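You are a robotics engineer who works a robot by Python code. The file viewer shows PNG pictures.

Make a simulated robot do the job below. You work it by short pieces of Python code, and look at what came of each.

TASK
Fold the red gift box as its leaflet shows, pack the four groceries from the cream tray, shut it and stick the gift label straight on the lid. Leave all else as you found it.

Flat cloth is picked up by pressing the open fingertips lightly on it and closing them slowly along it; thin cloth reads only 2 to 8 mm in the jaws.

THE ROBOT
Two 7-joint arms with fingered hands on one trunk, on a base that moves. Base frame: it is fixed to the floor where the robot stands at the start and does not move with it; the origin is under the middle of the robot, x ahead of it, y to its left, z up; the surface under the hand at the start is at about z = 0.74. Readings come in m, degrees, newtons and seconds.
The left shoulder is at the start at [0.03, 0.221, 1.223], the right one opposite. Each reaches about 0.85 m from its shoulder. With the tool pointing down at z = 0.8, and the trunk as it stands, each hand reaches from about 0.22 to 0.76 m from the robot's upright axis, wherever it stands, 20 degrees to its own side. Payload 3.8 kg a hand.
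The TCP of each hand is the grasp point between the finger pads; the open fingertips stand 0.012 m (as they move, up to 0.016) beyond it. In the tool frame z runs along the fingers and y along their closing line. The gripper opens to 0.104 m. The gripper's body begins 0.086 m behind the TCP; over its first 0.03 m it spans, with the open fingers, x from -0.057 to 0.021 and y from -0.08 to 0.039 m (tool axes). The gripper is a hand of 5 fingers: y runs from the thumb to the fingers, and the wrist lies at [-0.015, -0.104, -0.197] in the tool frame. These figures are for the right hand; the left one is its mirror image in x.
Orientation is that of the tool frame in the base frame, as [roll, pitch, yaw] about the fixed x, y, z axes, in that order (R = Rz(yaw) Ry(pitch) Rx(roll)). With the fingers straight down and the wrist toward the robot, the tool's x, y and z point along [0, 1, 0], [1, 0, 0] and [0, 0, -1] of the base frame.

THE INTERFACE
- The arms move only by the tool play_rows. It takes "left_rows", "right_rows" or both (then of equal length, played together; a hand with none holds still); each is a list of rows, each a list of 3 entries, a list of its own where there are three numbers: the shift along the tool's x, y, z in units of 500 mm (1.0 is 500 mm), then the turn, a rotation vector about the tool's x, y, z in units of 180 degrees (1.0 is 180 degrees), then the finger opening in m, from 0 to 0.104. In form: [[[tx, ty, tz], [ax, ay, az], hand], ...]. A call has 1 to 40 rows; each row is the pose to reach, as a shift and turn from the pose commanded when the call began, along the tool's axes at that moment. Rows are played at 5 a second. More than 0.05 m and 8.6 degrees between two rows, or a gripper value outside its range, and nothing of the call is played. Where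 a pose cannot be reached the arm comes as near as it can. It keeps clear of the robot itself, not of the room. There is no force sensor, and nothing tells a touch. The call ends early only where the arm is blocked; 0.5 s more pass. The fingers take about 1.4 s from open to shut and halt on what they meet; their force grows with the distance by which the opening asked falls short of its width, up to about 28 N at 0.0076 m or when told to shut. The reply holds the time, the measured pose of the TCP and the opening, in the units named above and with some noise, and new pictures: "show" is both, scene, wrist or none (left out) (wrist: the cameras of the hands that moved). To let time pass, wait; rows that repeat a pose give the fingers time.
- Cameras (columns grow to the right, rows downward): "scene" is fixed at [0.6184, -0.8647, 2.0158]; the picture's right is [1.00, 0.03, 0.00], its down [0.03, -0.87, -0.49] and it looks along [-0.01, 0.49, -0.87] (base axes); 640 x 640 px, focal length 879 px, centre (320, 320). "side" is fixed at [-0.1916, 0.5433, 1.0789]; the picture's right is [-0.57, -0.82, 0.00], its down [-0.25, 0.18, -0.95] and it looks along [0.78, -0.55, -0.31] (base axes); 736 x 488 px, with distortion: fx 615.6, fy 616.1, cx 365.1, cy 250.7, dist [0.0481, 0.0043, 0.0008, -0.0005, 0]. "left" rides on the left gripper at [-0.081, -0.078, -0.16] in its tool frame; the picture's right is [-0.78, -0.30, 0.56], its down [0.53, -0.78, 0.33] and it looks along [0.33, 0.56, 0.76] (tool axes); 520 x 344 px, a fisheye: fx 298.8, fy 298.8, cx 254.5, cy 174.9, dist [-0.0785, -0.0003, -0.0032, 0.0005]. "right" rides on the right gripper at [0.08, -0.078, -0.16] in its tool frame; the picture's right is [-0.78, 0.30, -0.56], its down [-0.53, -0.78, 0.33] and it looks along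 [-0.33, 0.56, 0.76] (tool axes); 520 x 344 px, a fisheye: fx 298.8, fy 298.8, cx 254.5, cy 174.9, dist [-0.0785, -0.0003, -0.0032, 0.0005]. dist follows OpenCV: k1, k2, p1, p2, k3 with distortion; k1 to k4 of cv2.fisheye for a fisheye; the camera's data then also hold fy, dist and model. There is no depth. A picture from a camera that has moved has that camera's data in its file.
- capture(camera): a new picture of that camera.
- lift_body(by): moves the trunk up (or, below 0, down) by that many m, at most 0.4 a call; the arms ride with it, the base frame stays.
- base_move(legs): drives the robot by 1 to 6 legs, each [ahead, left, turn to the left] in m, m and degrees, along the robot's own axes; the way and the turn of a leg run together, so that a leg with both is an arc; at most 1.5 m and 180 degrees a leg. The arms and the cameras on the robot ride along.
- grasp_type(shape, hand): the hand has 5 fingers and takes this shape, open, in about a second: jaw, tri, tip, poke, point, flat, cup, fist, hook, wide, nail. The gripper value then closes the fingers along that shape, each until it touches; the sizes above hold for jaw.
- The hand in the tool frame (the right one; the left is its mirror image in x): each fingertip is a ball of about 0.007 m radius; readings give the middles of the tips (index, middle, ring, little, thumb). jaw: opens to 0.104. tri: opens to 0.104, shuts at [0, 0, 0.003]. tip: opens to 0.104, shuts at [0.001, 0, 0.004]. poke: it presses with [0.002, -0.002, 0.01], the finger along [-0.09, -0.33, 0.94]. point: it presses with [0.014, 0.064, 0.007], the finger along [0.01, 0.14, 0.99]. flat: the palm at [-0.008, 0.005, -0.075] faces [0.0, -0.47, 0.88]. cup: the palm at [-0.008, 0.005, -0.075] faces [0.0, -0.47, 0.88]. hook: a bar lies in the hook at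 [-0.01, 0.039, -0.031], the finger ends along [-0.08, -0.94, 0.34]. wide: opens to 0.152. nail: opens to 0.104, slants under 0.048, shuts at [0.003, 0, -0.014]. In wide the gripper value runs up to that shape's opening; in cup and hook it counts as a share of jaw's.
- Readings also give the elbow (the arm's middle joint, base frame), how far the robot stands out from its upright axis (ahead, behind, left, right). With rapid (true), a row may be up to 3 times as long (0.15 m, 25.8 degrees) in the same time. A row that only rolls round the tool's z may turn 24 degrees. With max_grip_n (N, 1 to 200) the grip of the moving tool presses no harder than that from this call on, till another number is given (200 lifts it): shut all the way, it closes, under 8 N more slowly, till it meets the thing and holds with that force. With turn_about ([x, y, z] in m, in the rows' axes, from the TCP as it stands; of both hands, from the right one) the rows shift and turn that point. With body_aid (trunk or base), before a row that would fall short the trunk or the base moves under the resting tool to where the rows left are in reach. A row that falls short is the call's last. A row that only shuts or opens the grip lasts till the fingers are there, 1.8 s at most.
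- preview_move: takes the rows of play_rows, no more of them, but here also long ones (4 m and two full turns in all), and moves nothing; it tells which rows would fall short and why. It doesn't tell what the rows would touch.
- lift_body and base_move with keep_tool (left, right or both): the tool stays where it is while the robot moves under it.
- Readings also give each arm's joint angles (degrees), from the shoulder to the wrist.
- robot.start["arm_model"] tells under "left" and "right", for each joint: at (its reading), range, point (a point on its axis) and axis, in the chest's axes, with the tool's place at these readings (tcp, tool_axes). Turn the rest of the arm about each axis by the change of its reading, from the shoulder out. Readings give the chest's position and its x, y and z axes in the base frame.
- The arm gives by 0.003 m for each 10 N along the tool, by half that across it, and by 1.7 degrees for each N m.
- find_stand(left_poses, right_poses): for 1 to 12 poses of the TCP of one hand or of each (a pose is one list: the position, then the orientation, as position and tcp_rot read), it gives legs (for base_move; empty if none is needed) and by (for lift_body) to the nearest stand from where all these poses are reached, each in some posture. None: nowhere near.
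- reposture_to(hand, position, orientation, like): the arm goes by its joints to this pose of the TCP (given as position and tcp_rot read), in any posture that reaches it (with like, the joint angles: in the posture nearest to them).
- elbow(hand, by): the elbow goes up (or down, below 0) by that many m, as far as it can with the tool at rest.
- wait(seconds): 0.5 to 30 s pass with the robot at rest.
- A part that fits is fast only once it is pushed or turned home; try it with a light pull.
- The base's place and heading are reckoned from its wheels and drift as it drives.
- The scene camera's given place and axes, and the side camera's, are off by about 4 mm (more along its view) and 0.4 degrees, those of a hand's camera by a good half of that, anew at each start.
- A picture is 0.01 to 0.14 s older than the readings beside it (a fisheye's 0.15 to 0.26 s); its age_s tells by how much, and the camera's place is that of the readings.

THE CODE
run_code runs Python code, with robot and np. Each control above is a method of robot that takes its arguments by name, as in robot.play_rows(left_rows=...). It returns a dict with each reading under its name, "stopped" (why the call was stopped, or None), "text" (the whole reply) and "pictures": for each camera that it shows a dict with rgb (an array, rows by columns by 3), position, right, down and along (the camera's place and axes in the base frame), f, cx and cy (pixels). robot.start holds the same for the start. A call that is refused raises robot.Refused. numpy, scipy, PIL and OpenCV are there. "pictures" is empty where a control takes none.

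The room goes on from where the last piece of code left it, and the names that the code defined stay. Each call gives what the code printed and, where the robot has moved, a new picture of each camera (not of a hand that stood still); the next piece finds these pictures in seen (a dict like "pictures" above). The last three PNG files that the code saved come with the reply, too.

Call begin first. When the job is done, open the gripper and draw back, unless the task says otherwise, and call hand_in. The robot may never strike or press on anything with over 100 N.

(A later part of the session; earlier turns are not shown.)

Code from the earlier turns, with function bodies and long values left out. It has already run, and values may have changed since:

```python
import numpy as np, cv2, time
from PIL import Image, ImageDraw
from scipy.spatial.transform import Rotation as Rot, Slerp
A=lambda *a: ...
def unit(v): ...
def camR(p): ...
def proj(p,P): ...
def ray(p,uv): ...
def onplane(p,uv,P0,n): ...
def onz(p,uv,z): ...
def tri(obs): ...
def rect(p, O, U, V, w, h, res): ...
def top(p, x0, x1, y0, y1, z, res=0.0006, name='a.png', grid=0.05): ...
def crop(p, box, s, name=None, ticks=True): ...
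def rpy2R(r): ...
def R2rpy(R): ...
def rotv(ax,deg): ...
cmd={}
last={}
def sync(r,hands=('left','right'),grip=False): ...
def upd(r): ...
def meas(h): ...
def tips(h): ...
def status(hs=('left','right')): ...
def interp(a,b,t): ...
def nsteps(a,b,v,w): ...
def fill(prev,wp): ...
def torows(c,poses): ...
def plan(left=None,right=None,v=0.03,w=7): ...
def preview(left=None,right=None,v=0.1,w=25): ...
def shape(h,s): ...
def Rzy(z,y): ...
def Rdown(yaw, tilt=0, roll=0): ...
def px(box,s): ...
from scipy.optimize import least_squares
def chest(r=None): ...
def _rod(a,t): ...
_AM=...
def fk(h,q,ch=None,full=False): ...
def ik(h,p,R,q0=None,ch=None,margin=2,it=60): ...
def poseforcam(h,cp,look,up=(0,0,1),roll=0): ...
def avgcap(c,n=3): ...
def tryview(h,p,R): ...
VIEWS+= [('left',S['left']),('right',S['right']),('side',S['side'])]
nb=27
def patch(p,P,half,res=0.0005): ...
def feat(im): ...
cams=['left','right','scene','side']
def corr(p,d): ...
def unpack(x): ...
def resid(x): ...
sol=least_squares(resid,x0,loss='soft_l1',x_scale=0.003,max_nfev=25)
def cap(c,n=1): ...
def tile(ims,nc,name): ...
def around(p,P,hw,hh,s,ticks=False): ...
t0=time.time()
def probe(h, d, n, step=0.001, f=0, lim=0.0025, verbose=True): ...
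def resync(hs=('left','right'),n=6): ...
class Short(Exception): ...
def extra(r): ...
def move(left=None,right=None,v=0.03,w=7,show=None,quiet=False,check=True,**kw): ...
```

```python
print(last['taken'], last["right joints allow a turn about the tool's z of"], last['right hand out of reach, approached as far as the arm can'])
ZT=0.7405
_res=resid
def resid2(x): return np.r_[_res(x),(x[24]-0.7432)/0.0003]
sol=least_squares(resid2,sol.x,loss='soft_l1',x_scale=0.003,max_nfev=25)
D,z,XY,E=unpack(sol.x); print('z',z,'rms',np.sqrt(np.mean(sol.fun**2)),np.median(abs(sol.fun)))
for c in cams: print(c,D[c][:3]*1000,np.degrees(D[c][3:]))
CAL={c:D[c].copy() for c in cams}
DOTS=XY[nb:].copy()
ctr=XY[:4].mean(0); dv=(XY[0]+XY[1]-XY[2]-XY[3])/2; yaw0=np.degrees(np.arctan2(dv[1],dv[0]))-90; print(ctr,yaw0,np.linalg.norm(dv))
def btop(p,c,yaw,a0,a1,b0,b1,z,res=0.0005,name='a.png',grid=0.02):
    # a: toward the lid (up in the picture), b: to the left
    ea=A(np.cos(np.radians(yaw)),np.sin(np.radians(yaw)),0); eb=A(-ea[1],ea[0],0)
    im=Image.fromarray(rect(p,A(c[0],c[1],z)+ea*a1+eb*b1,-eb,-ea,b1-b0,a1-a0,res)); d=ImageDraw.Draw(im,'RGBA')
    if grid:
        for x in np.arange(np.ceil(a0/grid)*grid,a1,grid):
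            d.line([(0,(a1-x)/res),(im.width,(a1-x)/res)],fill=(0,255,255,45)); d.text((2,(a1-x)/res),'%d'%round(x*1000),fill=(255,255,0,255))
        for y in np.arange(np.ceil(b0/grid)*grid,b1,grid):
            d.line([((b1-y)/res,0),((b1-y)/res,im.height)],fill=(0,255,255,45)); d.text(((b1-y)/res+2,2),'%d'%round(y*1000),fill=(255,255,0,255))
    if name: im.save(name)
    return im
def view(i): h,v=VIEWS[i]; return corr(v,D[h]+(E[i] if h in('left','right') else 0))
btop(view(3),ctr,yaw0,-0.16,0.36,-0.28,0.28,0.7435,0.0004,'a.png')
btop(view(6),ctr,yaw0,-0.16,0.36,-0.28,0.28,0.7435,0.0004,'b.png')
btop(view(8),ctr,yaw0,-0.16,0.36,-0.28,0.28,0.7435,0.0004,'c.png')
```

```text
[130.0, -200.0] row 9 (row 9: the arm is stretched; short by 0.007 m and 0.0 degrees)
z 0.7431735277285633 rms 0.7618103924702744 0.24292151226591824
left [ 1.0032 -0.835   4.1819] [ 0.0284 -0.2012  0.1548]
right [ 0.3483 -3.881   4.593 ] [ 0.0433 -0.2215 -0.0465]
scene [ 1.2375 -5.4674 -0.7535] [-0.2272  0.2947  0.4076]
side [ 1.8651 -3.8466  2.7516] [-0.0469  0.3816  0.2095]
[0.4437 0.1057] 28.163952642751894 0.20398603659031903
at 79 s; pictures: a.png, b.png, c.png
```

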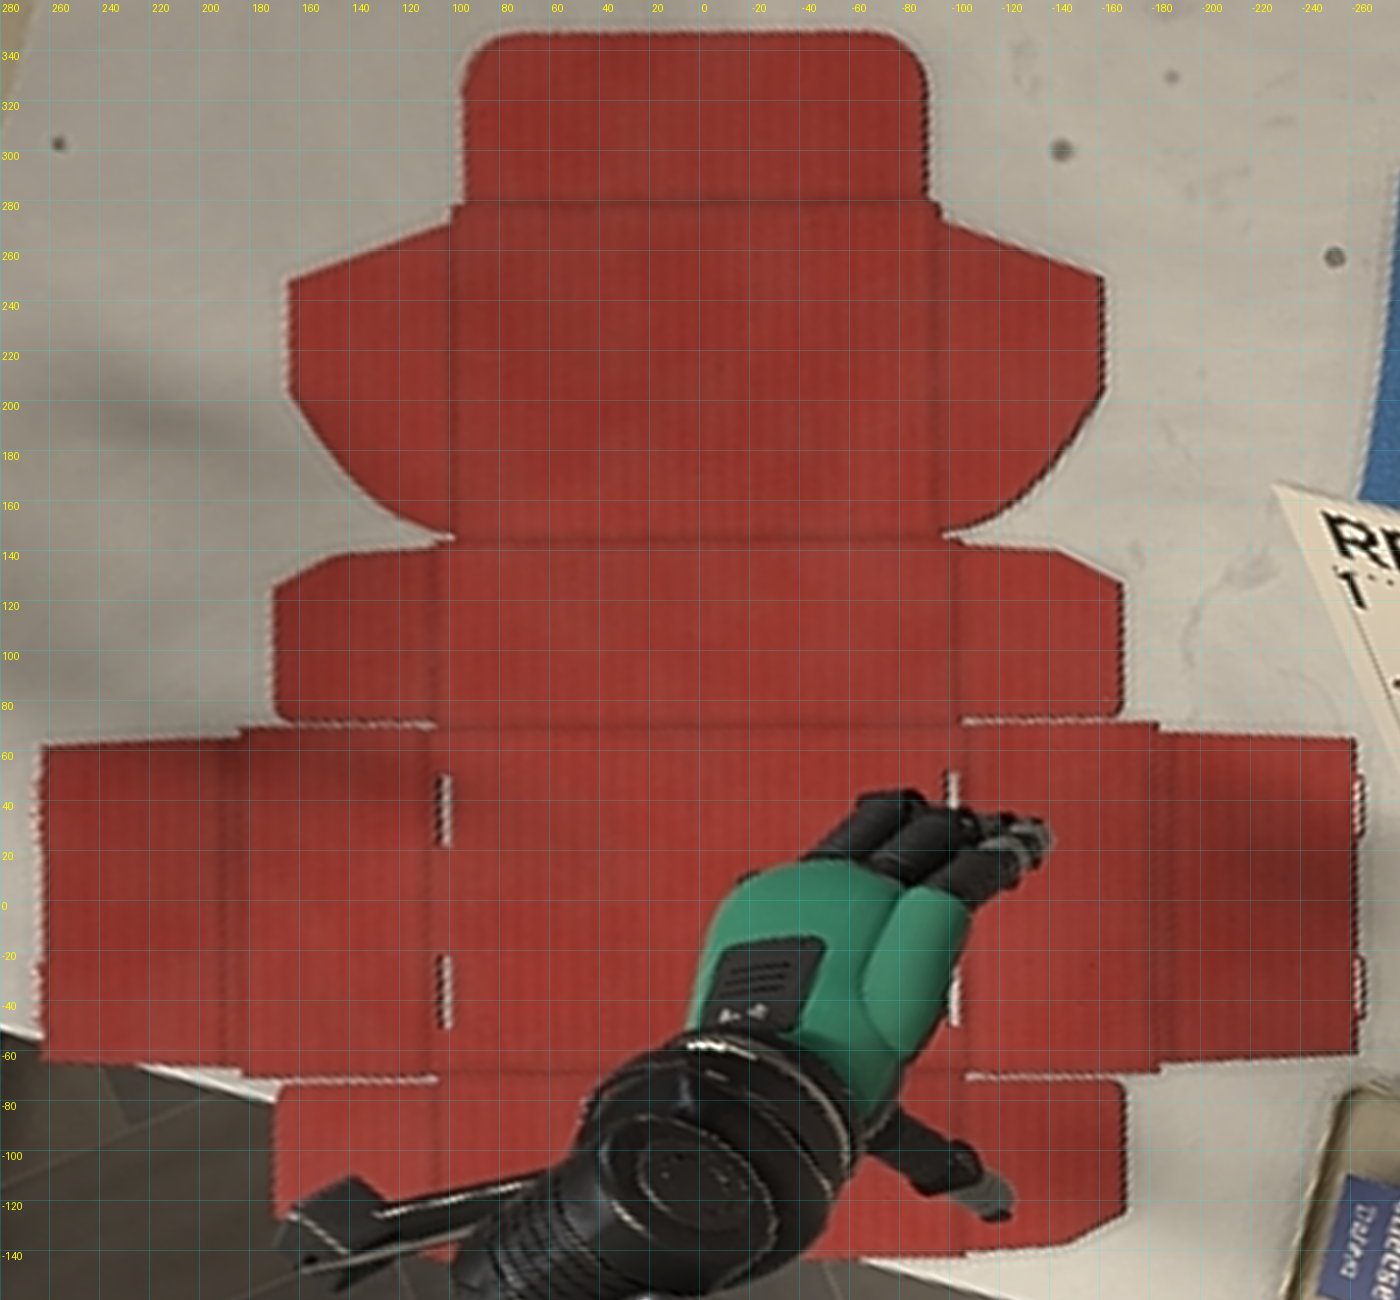

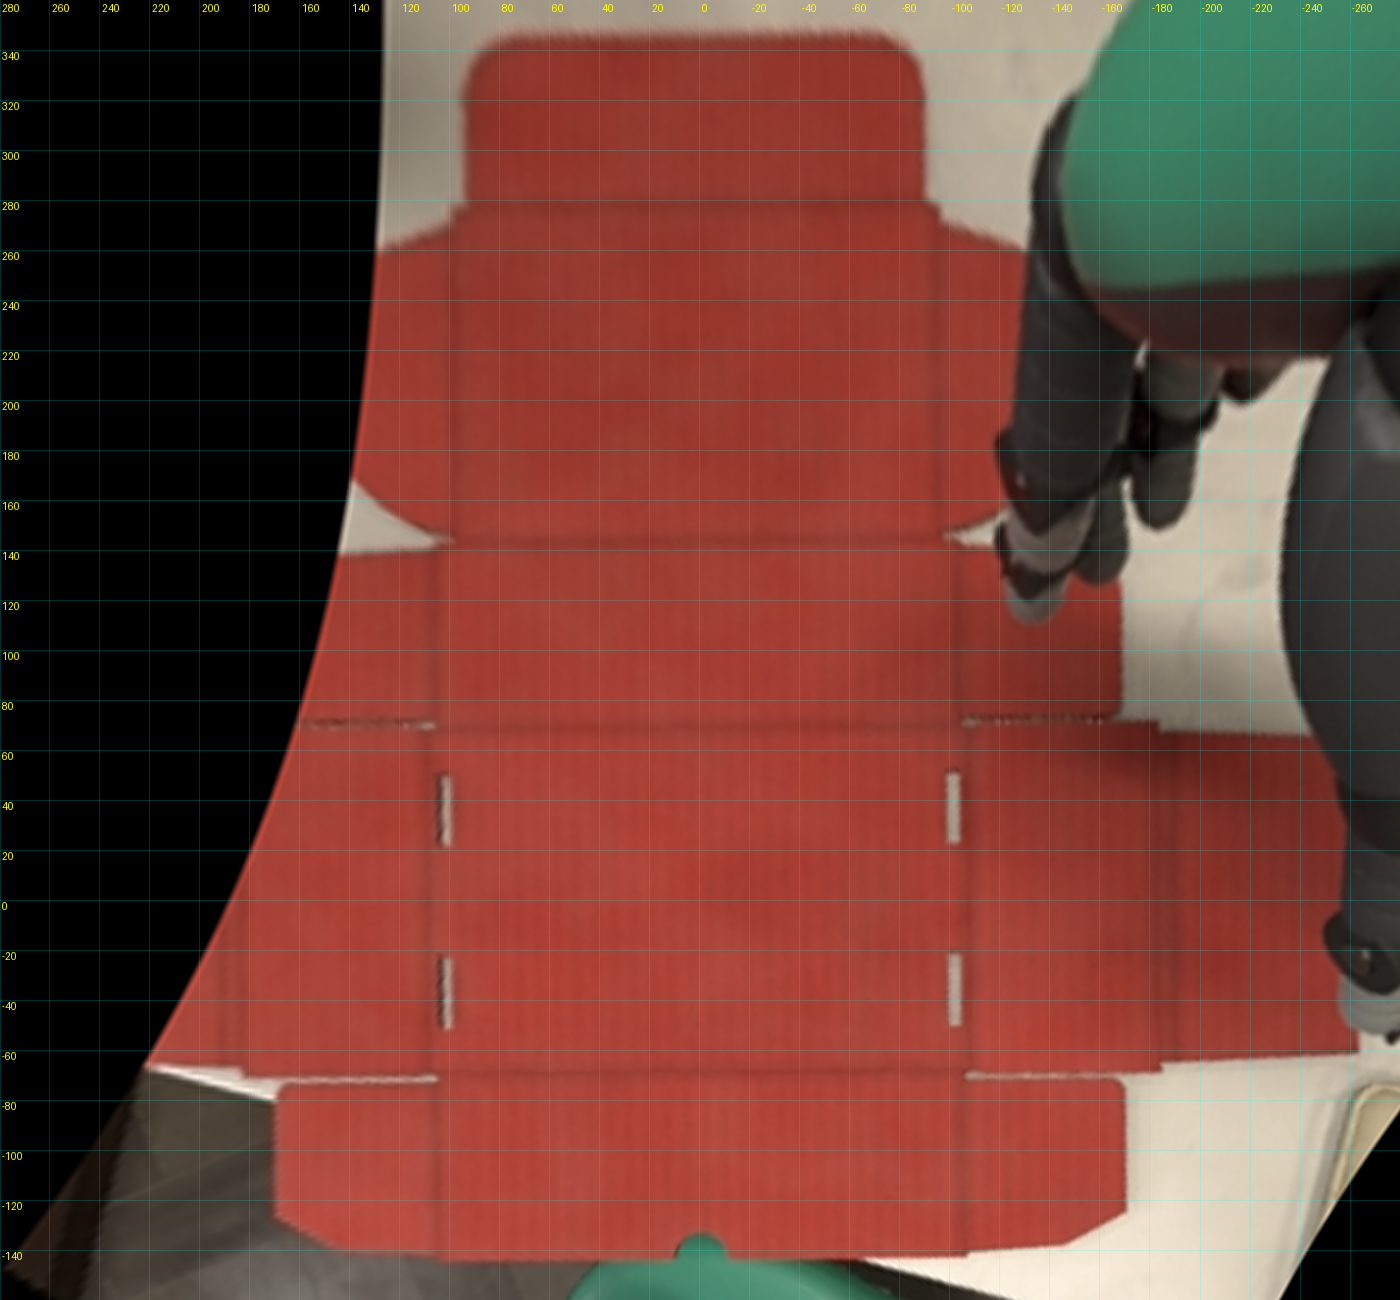

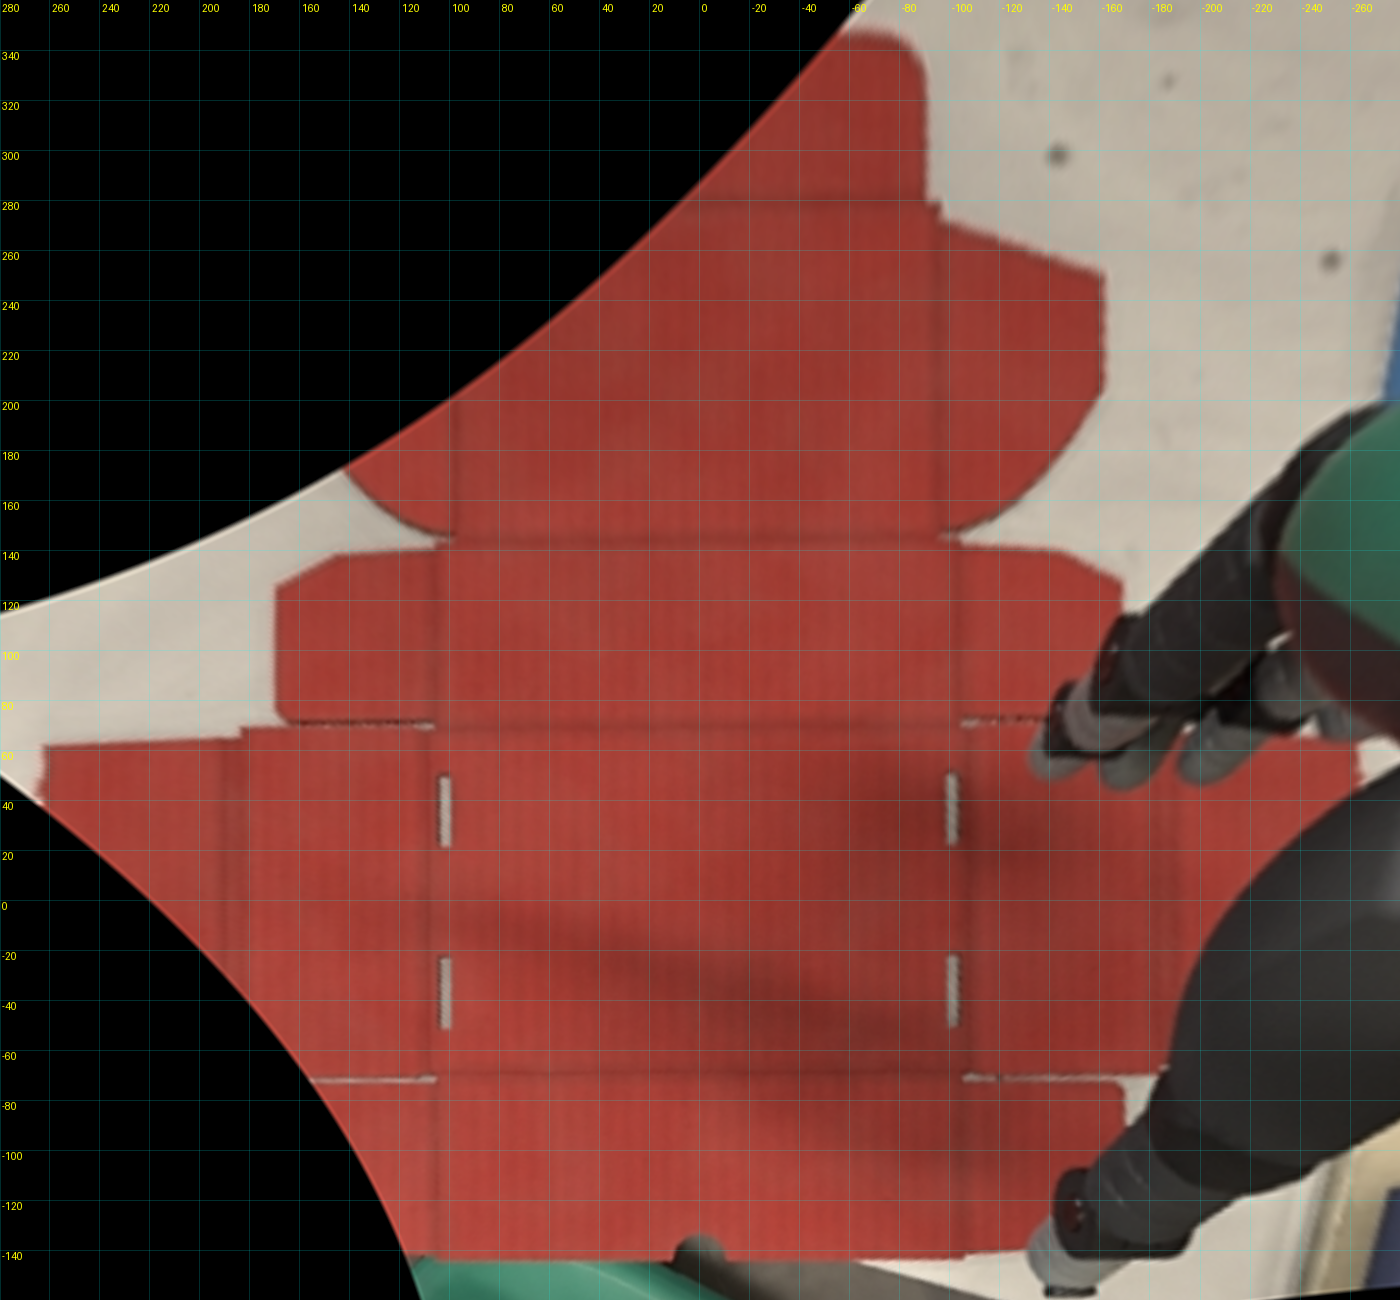

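```python
shape('right','jaw')
def iksearch(h,p,R,n=12,seed=0,ch=None):
    rs=np.random.RandomState(seed); m=_AM[h]; out=[]
    for k in range(n):
        q0=A(last[h+'_joint angles']) if k==0 else rs.uniform(m['rng'][:,0],m['rng'][:,1])*0.7
        q,e=ik(h,p,R,q0,ch)
        if e<1e-3: out.append(q)
    return out
for h,cp,look in [('right',[0.40,-0.30,1.05],[-0.4,-0.4,0.3]),('right',[0.40,-0.25,1.05],[-0.3,0.2,0.4]),('left',[0.40,0.35,1.1],[-0.3,-0.2,0.4]),('left',[0.40,0.35,1.1],[-0.4,0.3,0.3])]:
    for roll in range(0,360,45):
        p,R=poseforcam(h,cp,look,roll=roll); q,e=ik(h,p,R)
        if e<1e-3: print(h,look,roll,p,np.round(R2rpy(R)),np.round(q))
```

```text
right [-0.4, -0.4, 0.3] 0 [ 0.2867 -0.3172  0.8926] [166. -38. -92.] [  91.   45. -121.   96.  110. -112. -109.]
right [-0.4, -0.4, 0.3] 45 [ 0.281  -0.3436  0.9021] [-162.  -65. -149.] [  89.   44. -125.   81.  120. -113.  -76.]
right [-0.4, -0.4, 0.3] 90 [ 0.2637 -0.3546  0.9221] [-101.  -53.  125.] [  84.   55. -114.   79.  121. -113.  -35.]
right [-0.4, -0.4, 0.3] 135 [ 0.2449 -0.3438  0.9407] [-94. -21.  89.] [  68.   71.  -88.   91.  113. -110.   13.]
right [-0.4, -0.4, 0.3] 180 [ 0.2356 -0.3175  0.9471] [-106.   10.   59.] [  66.   84.  -80.  110.  107. -101.   60.]
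right [-0.4, -0.4, 0.3] 225 [ 0.2413 -0.2911  0.9375] [-136.   27.   18.] [  59.   86.  -70.  125.   96. -101.  114.]
right [-0.4, -0.4, 0.3] 270 [ 0.2586 -0.2801  0.9176] [-170.   20.  -28.] [  67.   73.  -80.  127.   89. -112.  169.]
right [-0.4, -0.4, 0.3] 315 [ 0.2774 -0.2909  0.899 ] [170.  -6. -62.] [  87.   57. -108.  115.   97. -113. -144.]
right [-0.3, 0.2, 0.4] 0 [ 0.291  -0.1835  0.903 ] [ 160.  -39. -128.] [  68.   42.  -88.   83.  127. -109.  -77.]
right [-0.3, 0.2, 0.4] 45 [ 0.2704 -0.2006  0.9133] [-168.  -69.  176.] [  63.   49.  -87.   81.  135. -104.  -40.]
right [-0.3, 0.2, 0.4] 90 [ 0.2516 -0.1989  0.9348] [-93. -55.  79.] [ 59.  64. -85.  93. 137. -91.   1.]
right [-0.3, 0.2, 0.4] 135 [ 0.2455 -0.1794  0.9548] [-89. -20.  48.] [ 57.  79. -80. 112. 132. -77.  48.]
right [-0.3, 0.2, 0.4] 180 [ 0.2557 -0.1536  0.9617] [-102.   13.   20.] [ 55.  84. -71. 127. 118. -73. 107.]
right [-0.3, 0.2, 0.4] 225 [ 0.2762 -0.1365  0.9514] [-135.   32.  -21.] [ 46.  69. -54. 128. 104. -91. 169.]
right [-0.3, 0.2, 0.4] 270 [ 0.295  -0.1382  0.93  ] [-173.   24.  -69.] [  75.   55.  -85.  115.  112.  -96. -147.]
right [-0.3, 0.2, 0.4] 315 [ 0.3012 -0.1577  0.9099] [ 165.   -4. -101.] [  72.   44.  -87.   97.  119. -105. -111.]
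left [-0.3, -0.2, 0.4] 0 [0.297  0.2737 0.9552] [160.  39. -47.] [ -64.  143.   25.   86.  162.  -98. -106.]
left [-0.3, -0.2, 0.4] 45 [0.3091 0.2507 0.9612] [165.   4. -74.] [ -56.  136.   32.  100.  147.  -91. -136.]
left [-0.3, -0.2, 0.4] 135 [0.2885 0.228  0.9997] [-134.  -31. -153.] [-32.  95.  29. 126. 121. -87. 154.]
left [-0.3, -0.2, 0.4] 180 [0.2678 0.2416 1.0097] [-102.  -12.  166.] [-30.  74.  29. 122. 118. -94. 106.]
left [-0.3, -0.2, 0.4] 225 [0.2557 0.2646 1.0037] [-89.  20. 138.] [-38.  89.  21. 108. 138. -87.  44.]
left [-0.3, -0.2, 0.4] 270 [0.2593 0.2835 0.9853] [-93.  55. 106.] [-62. 116.  25.  91. 162. -91. -19.]
left [-0.4, 0.3, 0.3] 0 [0.2898 0.3467 0.9411] [168.  38. -76.] [ -63.  139.   31.   97.  129. -101. -115.]
left [-0.4, 0.3, 0.3] 90 [0.2703 0.3072 0.9631] [-169.  -18. -142.] [ -42.  106.   34.  127.  105. -100.  170.]
left [-0.4, 0.3, 0.3] 135 [0.2519 0.3137 0.9812] [-136.  -25.  173.] [ -30.   84.   29.  125.  100. -108.  119.]
left [-0.4, 0.3, 0.3] 180 [0.2415 0.3365 0.9902] [-108.   -8.  132.] [ -33.   86.   27.  111.  111. -105.   65.]
left [-0.4, 0.3, 0.3] 225 [0.2452 0.3623 0.9848] [-96.  21. 101.] [-50. 111.  22.  93. 134. -98.   7.]
left [-0.4, 0.3, 0.3] 270 [0.2609 0.376  0.9682] [-103.   52.   63.] [ -64.  131.   22.   82.  145. -102.  -44.]
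at 80 s; pictures: scene, right, side
```

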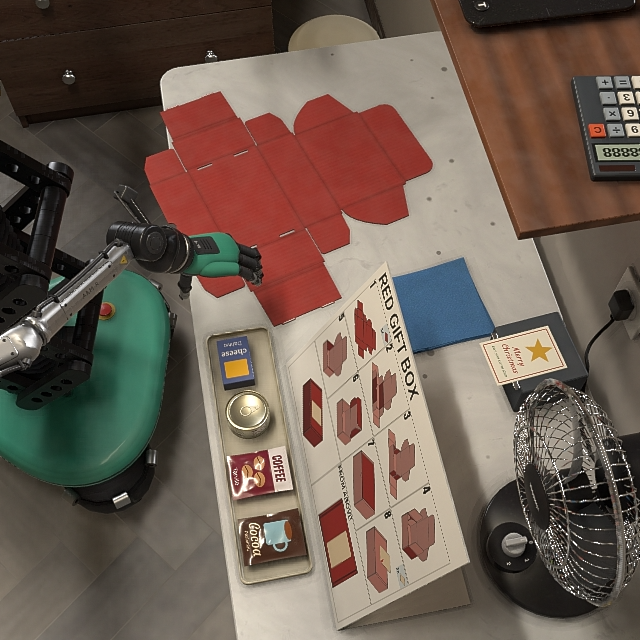

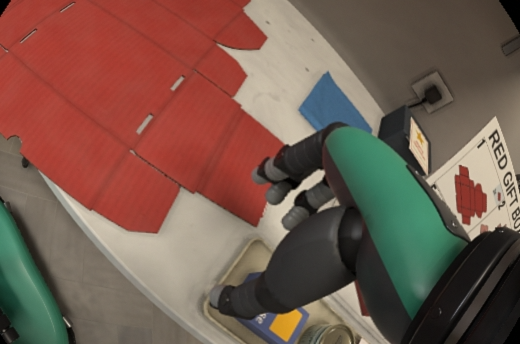

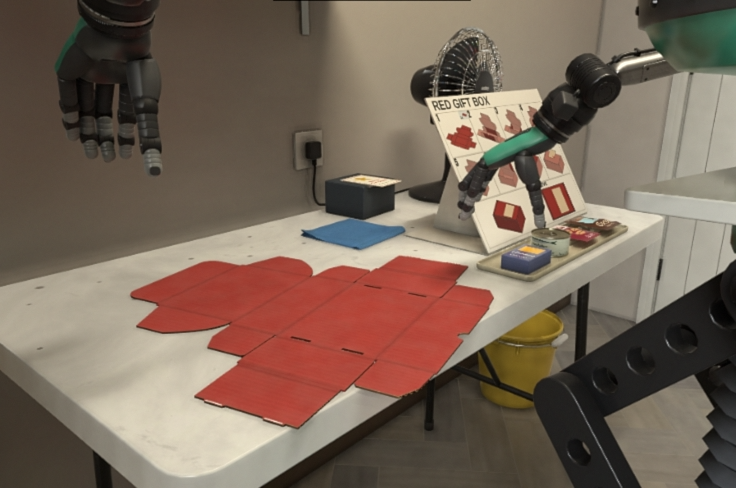

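```python
move(right=[([0.40,-0.2,1.0],Rdown(30,0))])
p,R=poseforcam('right',[0.42,-0.40,1.12],[-0.3,-0.15,0.5],roll=135); print(p,R2rpy(R),ik('right',p,R))
try:
    move(right=[(p,R)]); crop(cap('right'),(0,0,520,344),2.5,'a.png',False)
except Short as e: print(e)
```

```text
R p [ 0.397  -0.1984  0.998 ] rpy [179.8   0.  120.1] g 0.0978 err mm [-3.   1.6 -2. ] deg [ 0.1 -0.2  0.1] J [73, 83, -74, 136, 68, -55, 28]
[ 0.255  -0.3683  1.0215] [-89.7638 -19.9491  61.5491] (array([  68.707 ,   83.7542,  -79.7801,   89.3612,  129.4808, -112.622 ,   27.1813]), 0.0001860766038279995)
R p [ 0.254  -0.3668  1.0208] rpy [-90.2 -19.9  61.5] g 0.098 err mm [-1.   1.5 -0.7] deg [-0.2 -0.3 -0.2] J [65, 84, -76, 90, 129, -112, 28]
at 87 s; pictures: scene, right, side, a.png
```

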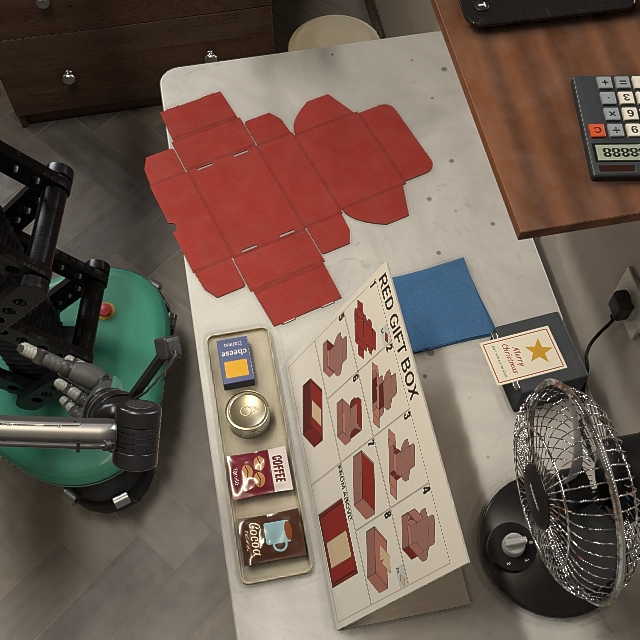

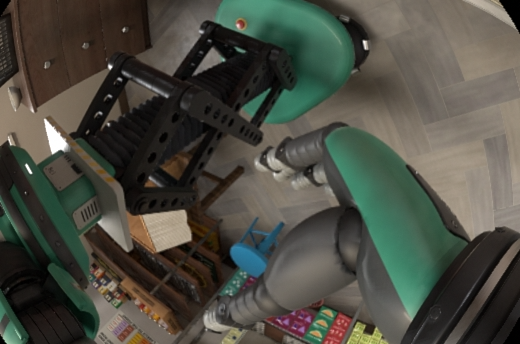

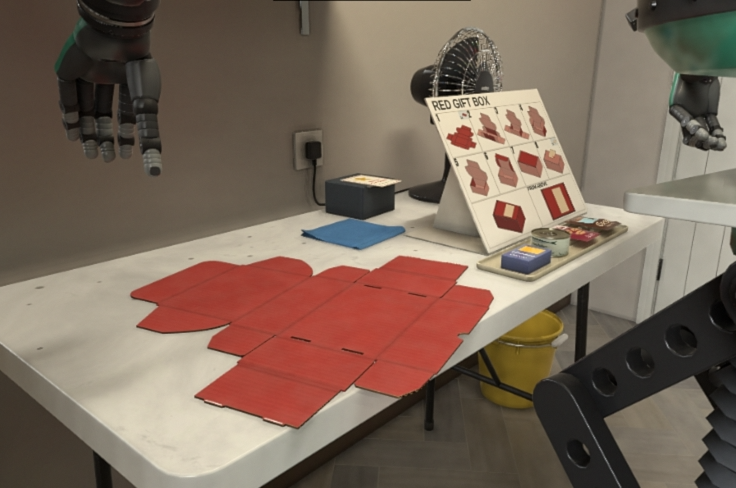

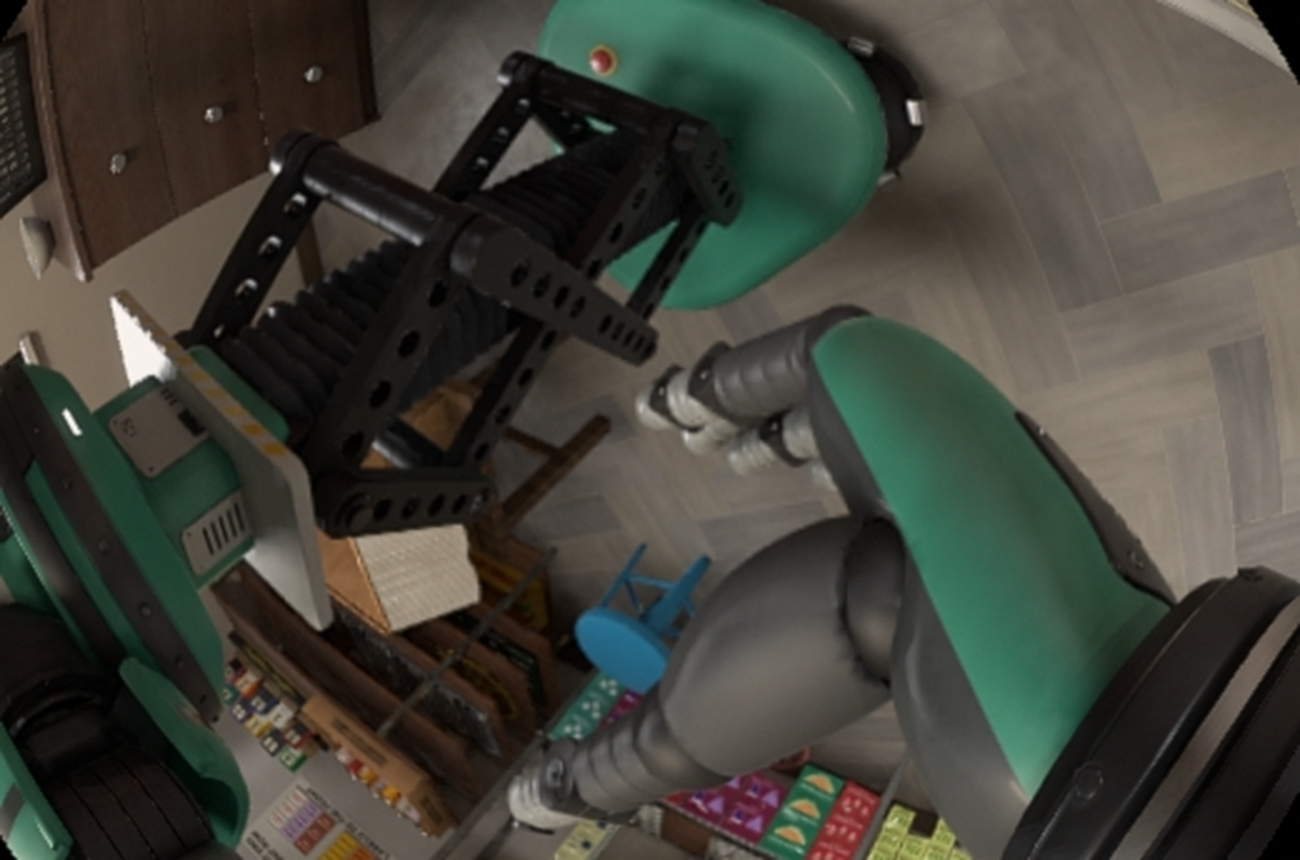

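```python
pb=cap('right')
for n,uv in dict(foot1=(610,420),foot2=(500,530),foot3=(315,290),stool=(708,560),drawer=(377,118)).items(): print(n,onz(pb,(uv[0]/2.5,uv[1]/2.5),0))
print('tabletop corner',onz(pb,(388/2.5,632/2.5),0.74),onz(pb,(360/2.5,540/2.5),0.74))
print('waist',[onz(pb,(u/2.5,v/2.5),0.99) for u,v in [(120,292),(295,455),(325,625)]])
move(right=[([0.40,-0.2,1.0],Rdown(30,0))])
```

```text
foot1 [-0.846   0.1098  0.    ]
foot2 [-1.5868  0.397   0.    ]
foot3 [-1.0758  1.2619  0.    ]
stool [-1.0992 -0.2456  0.    ]
drawer [-0.3526  0.9318  0.    ]
tabletop corner [-0.843   0.1121  0.74  ] [-0.5573  0.1394  0.74  ]
waist [array([0.1047, 0.076 , 0.99  ]), array([ 0.1206, -0.1713,  0.99  ]), array([-0.1111, -0.1432,  0.99  ])]
R p [ 0.3985 -0.1988  0.9983] rpy [179.7   0.1 119.7] g 0.098 err mm [-1.5  1.2 -1.7] deg [ 0.1 -0.3 -0.3] J [68, 83, -69, 136, 68, -55, 28]
at 92 s; pictures: scene, right, side
```

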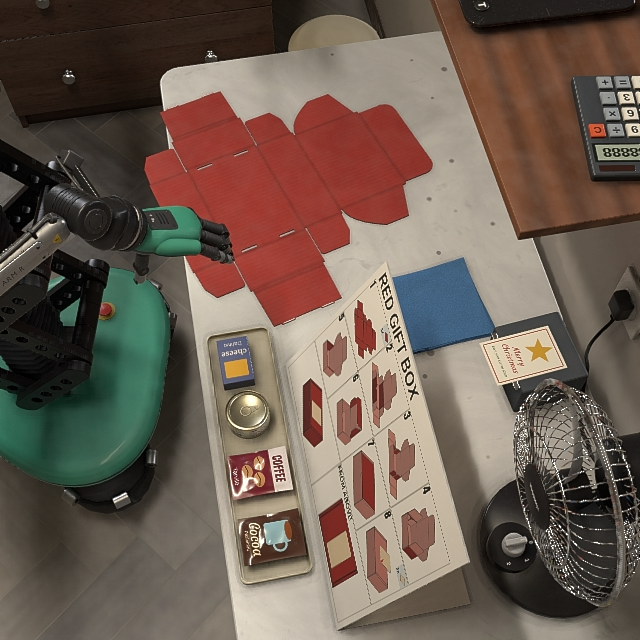

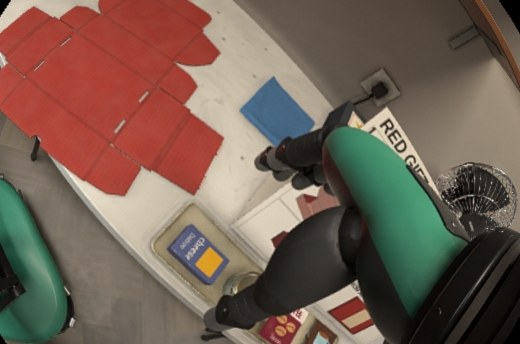

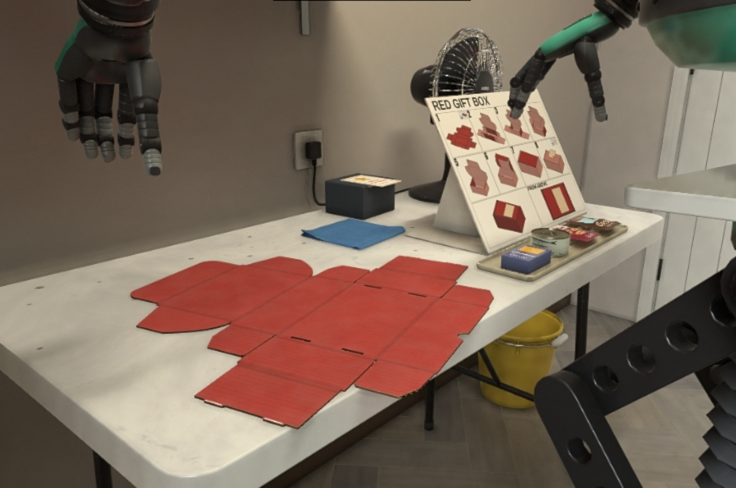

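```python
lib4 = r'''
ZT=0.7405; ZM=ZT+0.0016
def _mir(P): return [(a,-b) for a,b in P]
_ear=[(72,106),(72,165),(76,170),(126,170),(139,146),(141,106)]
_wing=[(146,97.5),(147,106),(153,119),(161,130),(174,142),(204,163),(248,163),(271,97.5)]
_arc=lambda ca,cb,r,t0,t1:[(ca+r*np.cos(t),cb+r*np.sin(t)) for t in np.radians(np.linspace(t0,t1,5))]
PAN={'base':(None,None,[(-69.5,-108.5),(-69.5,108.5),(69.5,108.5),(69.5,-108.5)]),
 'F':('base',((-69.5,0),(-1,0)),[(-69.5,-106),(-143.5,-106)]+_arc(-143.5,0,10,-90,90)+[(-143.5,106),(-69.5,106)]),
 'B':('base',((69.5,0),(1,0)),[(69.5,-106),(144,-106),(144,106),(69.5,106)]),
 'FL':('F',((0,106),(0,1)),[(-a,b) for a,b in _ear]),'FR':('F',((0,-106),(0,-1)),[(-a,-b) for a,b in _ear]),
 'BL':('B',((0,106),(0,1)),_ear),'BR':('B',((0,-106),(0,-1)),_mir(_ear)),
 'lid':('B',((144,0),(1,0)),[(144,-97.5),(278.5,-97.5),(278.5,97.5),(144,97.5)]),
 'WL':('lid',((0,97.5),(0,1)),_wing),'WR':('lid',((0,-97.5),(0,-1)),_mir(_wing)),
 'T':('lid',((278.5,0),(1,0)),[(278.5,-92.5)]+_arc(327.5,-72.5,20,-90,0)+_arc(327.5,72.5,20,0,90)+[(278.5,92.5)])}
for s,n in ((1,'L'),(-1,'R')):
    PAN['S'+n]=('base',((0,s*108.5),(0,s)),[(-70,s*108.5),(-70,s*184),(70,s*184),(70,s*108.5)])
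    PAN['M'+n]=('S'+n,((0,s*184),(0,s)),[(-66,s*184),(-66,s*191),(66,s*191),(66,s*184)])
    PAN['I'+n]=('M'+n,((0,s*191),(0,s)),[(a,s*b) for a,b in [(-66,191),(-62.5,263),(-49,263),(-48,266),(-25,266),(-24,263),(24,263),(25,266),(48,266),(49,263),(62.5,263),(66,191)]])
def boxframe(st): return A(st['x'],st['y'],ZM+st.get('dz',0)),rotv([0,0,1],st['yaw'])@rotv([0,1,0],st.get('pitch',0)+1e-9)@rotv([1,0,0],st.get('roll',0)+1e-9)
def panelT(st):
    T={}; t,R=boxframe(st); T['base']=(R,t)
    for n,(par,hg,_) in PAN.items():
        if par is None: continue
        p0=A(hg[0][0],hg[0][1],0)/1000; ax=np.cross(A(hg[1][0],hg[1][1],0),A(0,0,1))
        Ri=_rod(ax,np.radians(st.get(n,0))); Rp,tp=T[par]; T[n]=(Rp@Ri,tp+Rp@(p0-Ri@p0))
    return T
def ppt(st,n,a,b,z=0):
    R,t=panelT(st)[n]; return R@A(a,b,z)/1000+t
def polys(st):
    T=panelT(st); return {n:np.c_[A(PAN[n][2])/1000,np.zeros(len(PAN[n][2]))]@T[n][0].T+T[n][1] for n in PAN}
def W(a,b,z,st=None):
    # mm in box axes (z above the table) -> base frame
    st=st or box; return A(st['x'],st['y'],ZT)+rotv([0,0,1],st['yaw'])@A(a,b,z)/1000
def toB(P,st=None):
    st=st or box; return (A(P)-A(st['x'],st['y'],ZT))@rotv([0,0,1],st['yaw'])*1000
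def RB(yaw,tilt=0,roll=0): return Rdown(box['yaw']+yaw,tilt,roll)
def overlay(p,st=None,bx=None,s=2.5,name=None,pts=None,only=None,col=(0,255,0,170)):
    st=st or box; P=polys(st); H,Wd=p['rgb'].shape[:2]
    if bx is None:
        uv=proj(p,np.concatenate(list(P.values()))); bx=(int(max(0,uv[:,0].min()-25)),int(max(0,uv[:,1].min()-25)),int(min(Wd,uv[:,0].max()+25)),int(min(H,uv[:,1].max()+25)))
    im=crop(p,bx,s); d=ImageDraw.Draw(im,'RGBA'); f=lambda uv:(uv-A(bx[0],bx[1])+.5)*s
    for n,Q in P.items():
        if only is not None and n not in only: continue
        L=np.concatenate([np.linspace(Q[i],Q[(i+1)%len(Q)],8) for i in range(len(Q))]); uv=f(proj(p,L))
        if np.abs(uv).max()<6000: d.line([tuple(x) for x in uv],fill=col,width=1)
    if pts is not None:
        for u,v in f(proj(p,pts)): d.ellipse([u-3,v-3,u+3,v+3],outline=(0,255,255,255))
    if name: im.save(name)
    return im
'''
open('lib4.py','w').write(lib4); exec(lib4)
box=dict(x=ctr[0],y=ctr[1],yaw=yaw0-0.2)
sc=cap('scene',3); sd_=cap('side',3); rc=cap('right',2)
overlay(sc,name='a.png',s=3,pts=tips('right')); overlay(sd_,name='b.png',s=3)
print('leg',onz(rc,(33,159),0))
REF0=dict(scene=sc,side=sd_)
```

```text
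leg [0.3397 0.3426 0.    ]
at 95 s; pictures: a.png, b.png
```

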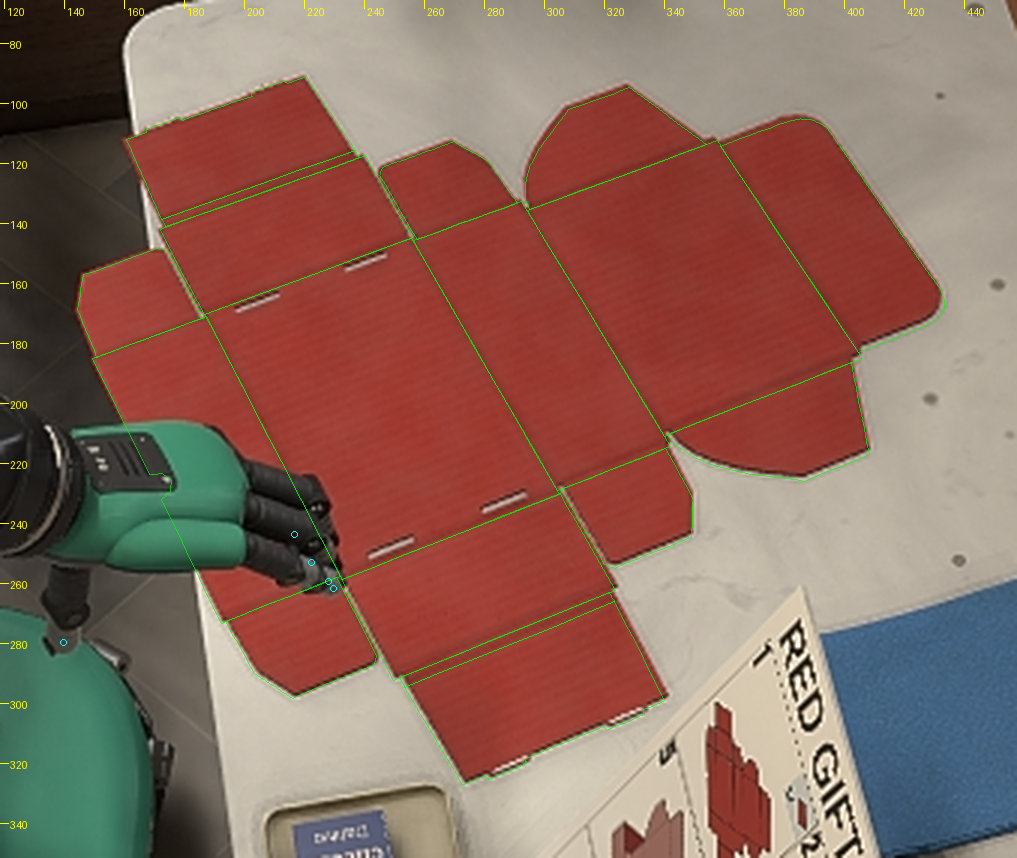

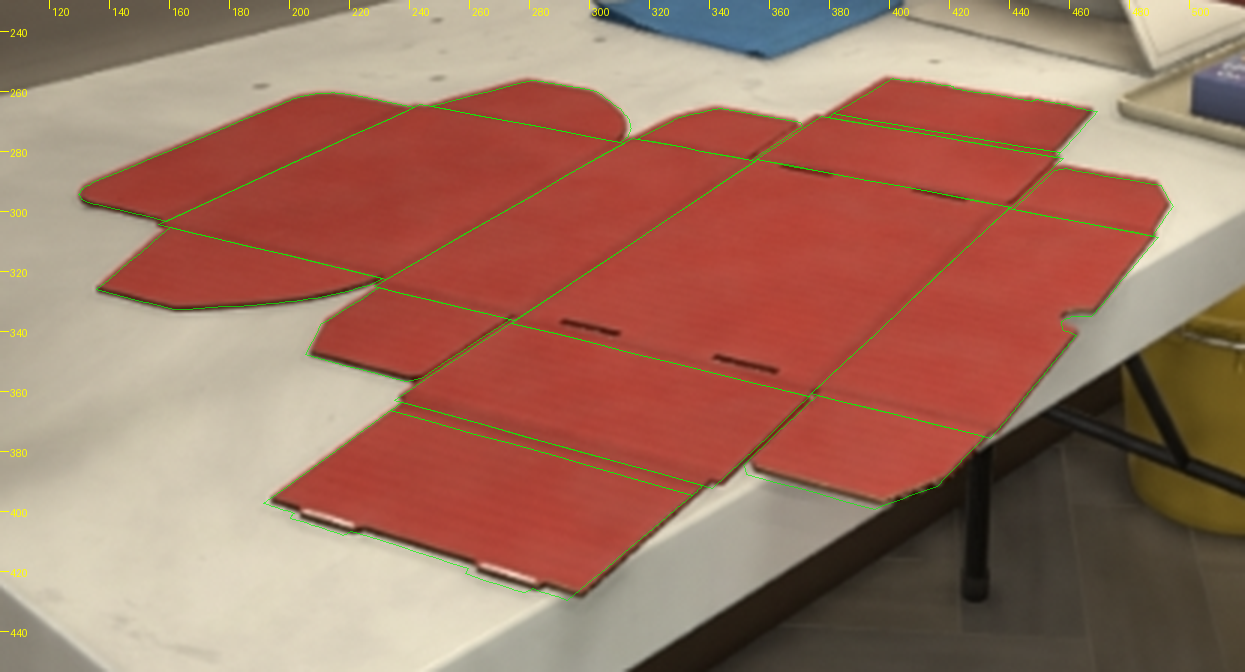

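```python
def goto(x,y,hd,**kw):
    X,Y,H=last['robot x, y, heading']; d=rotv([0,0,1],-H)@A(x-X,y-Y,0)
    old={h:(cmd[h][0].copy(),cmd[h][1].copy(),)+meas(h) for h in cmd}
    legs=[[float(d[0]),float(d[1]),0.]] if np.hypot(d[0],d[1])>0.003 else []
    if abs(hd-H)>0.5: legs.append([0.,0.,float(hd-H)])
    r=upd(robot.base_move(legs=legs,**kw)); print(r['stopped'],extra(r),r['robot x, y, heading'])
    if not kw.get('keep_tool')=='both':
        for h in cmd:
            if kw.get('keep_tool')==h: continue
            p,R=meas(h); cmd[h][0]=p; cmd[h][1]=R
    return r
goto(0.029,-0.116,28)
status()
move(left=[(W(0,170,200),RB(-15))],right=[(W(0,-170,200),RB(15))])
sc=cap('scene',3); lc=cap('left',2); rc=cap('right',2)
overlay(sc,name='a.png',s=2.5,pts=np.r_[tips('right'),tips('left')]); overlay(lc,name='b.png',s=2.5); overlay(rc,name='c.png',s=2.5)
```

```text
None [] [0.0282, -0.1158, 29.6]
L p [0.2343 0.4356 0.9813] rpy [179.9  -0.1 119.4] g 0.1037 err mm [0. 0. 0.] deg [0. 0. 0.] J [-30, 83, 29, 120, 63, -56, 32]
R p [ 0.4735 -0.0951  0.9979] rpy [-179.9    0.   149.2] g 0.098 err mm [0. 0. 0.] deg [0. 0. 0.] J [68, 83, -69, 136, 68, -55, 28]
L p [0.3647 0.2569 0.9391] rpy [179.8   0.2 102.6] g 0.1037 err mm [ 0.7  1.  -1.4] deg [-0.2 -0.2 -0.4] J [-55, 130, 38, 120, 52, -37, 74]
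R p [ 0.5223 -0.044   0.9422] rpy [179.7   0.1 132.8] g 0.098 err mm [-1.1  0.5  1.7] deg [ 0.1 -0.3 -0.2] J [63, 65, -72, 123, 46, -62, 50]
at 104 s; pictures: scene, right, left, side, a.png, b.png, c.png
```

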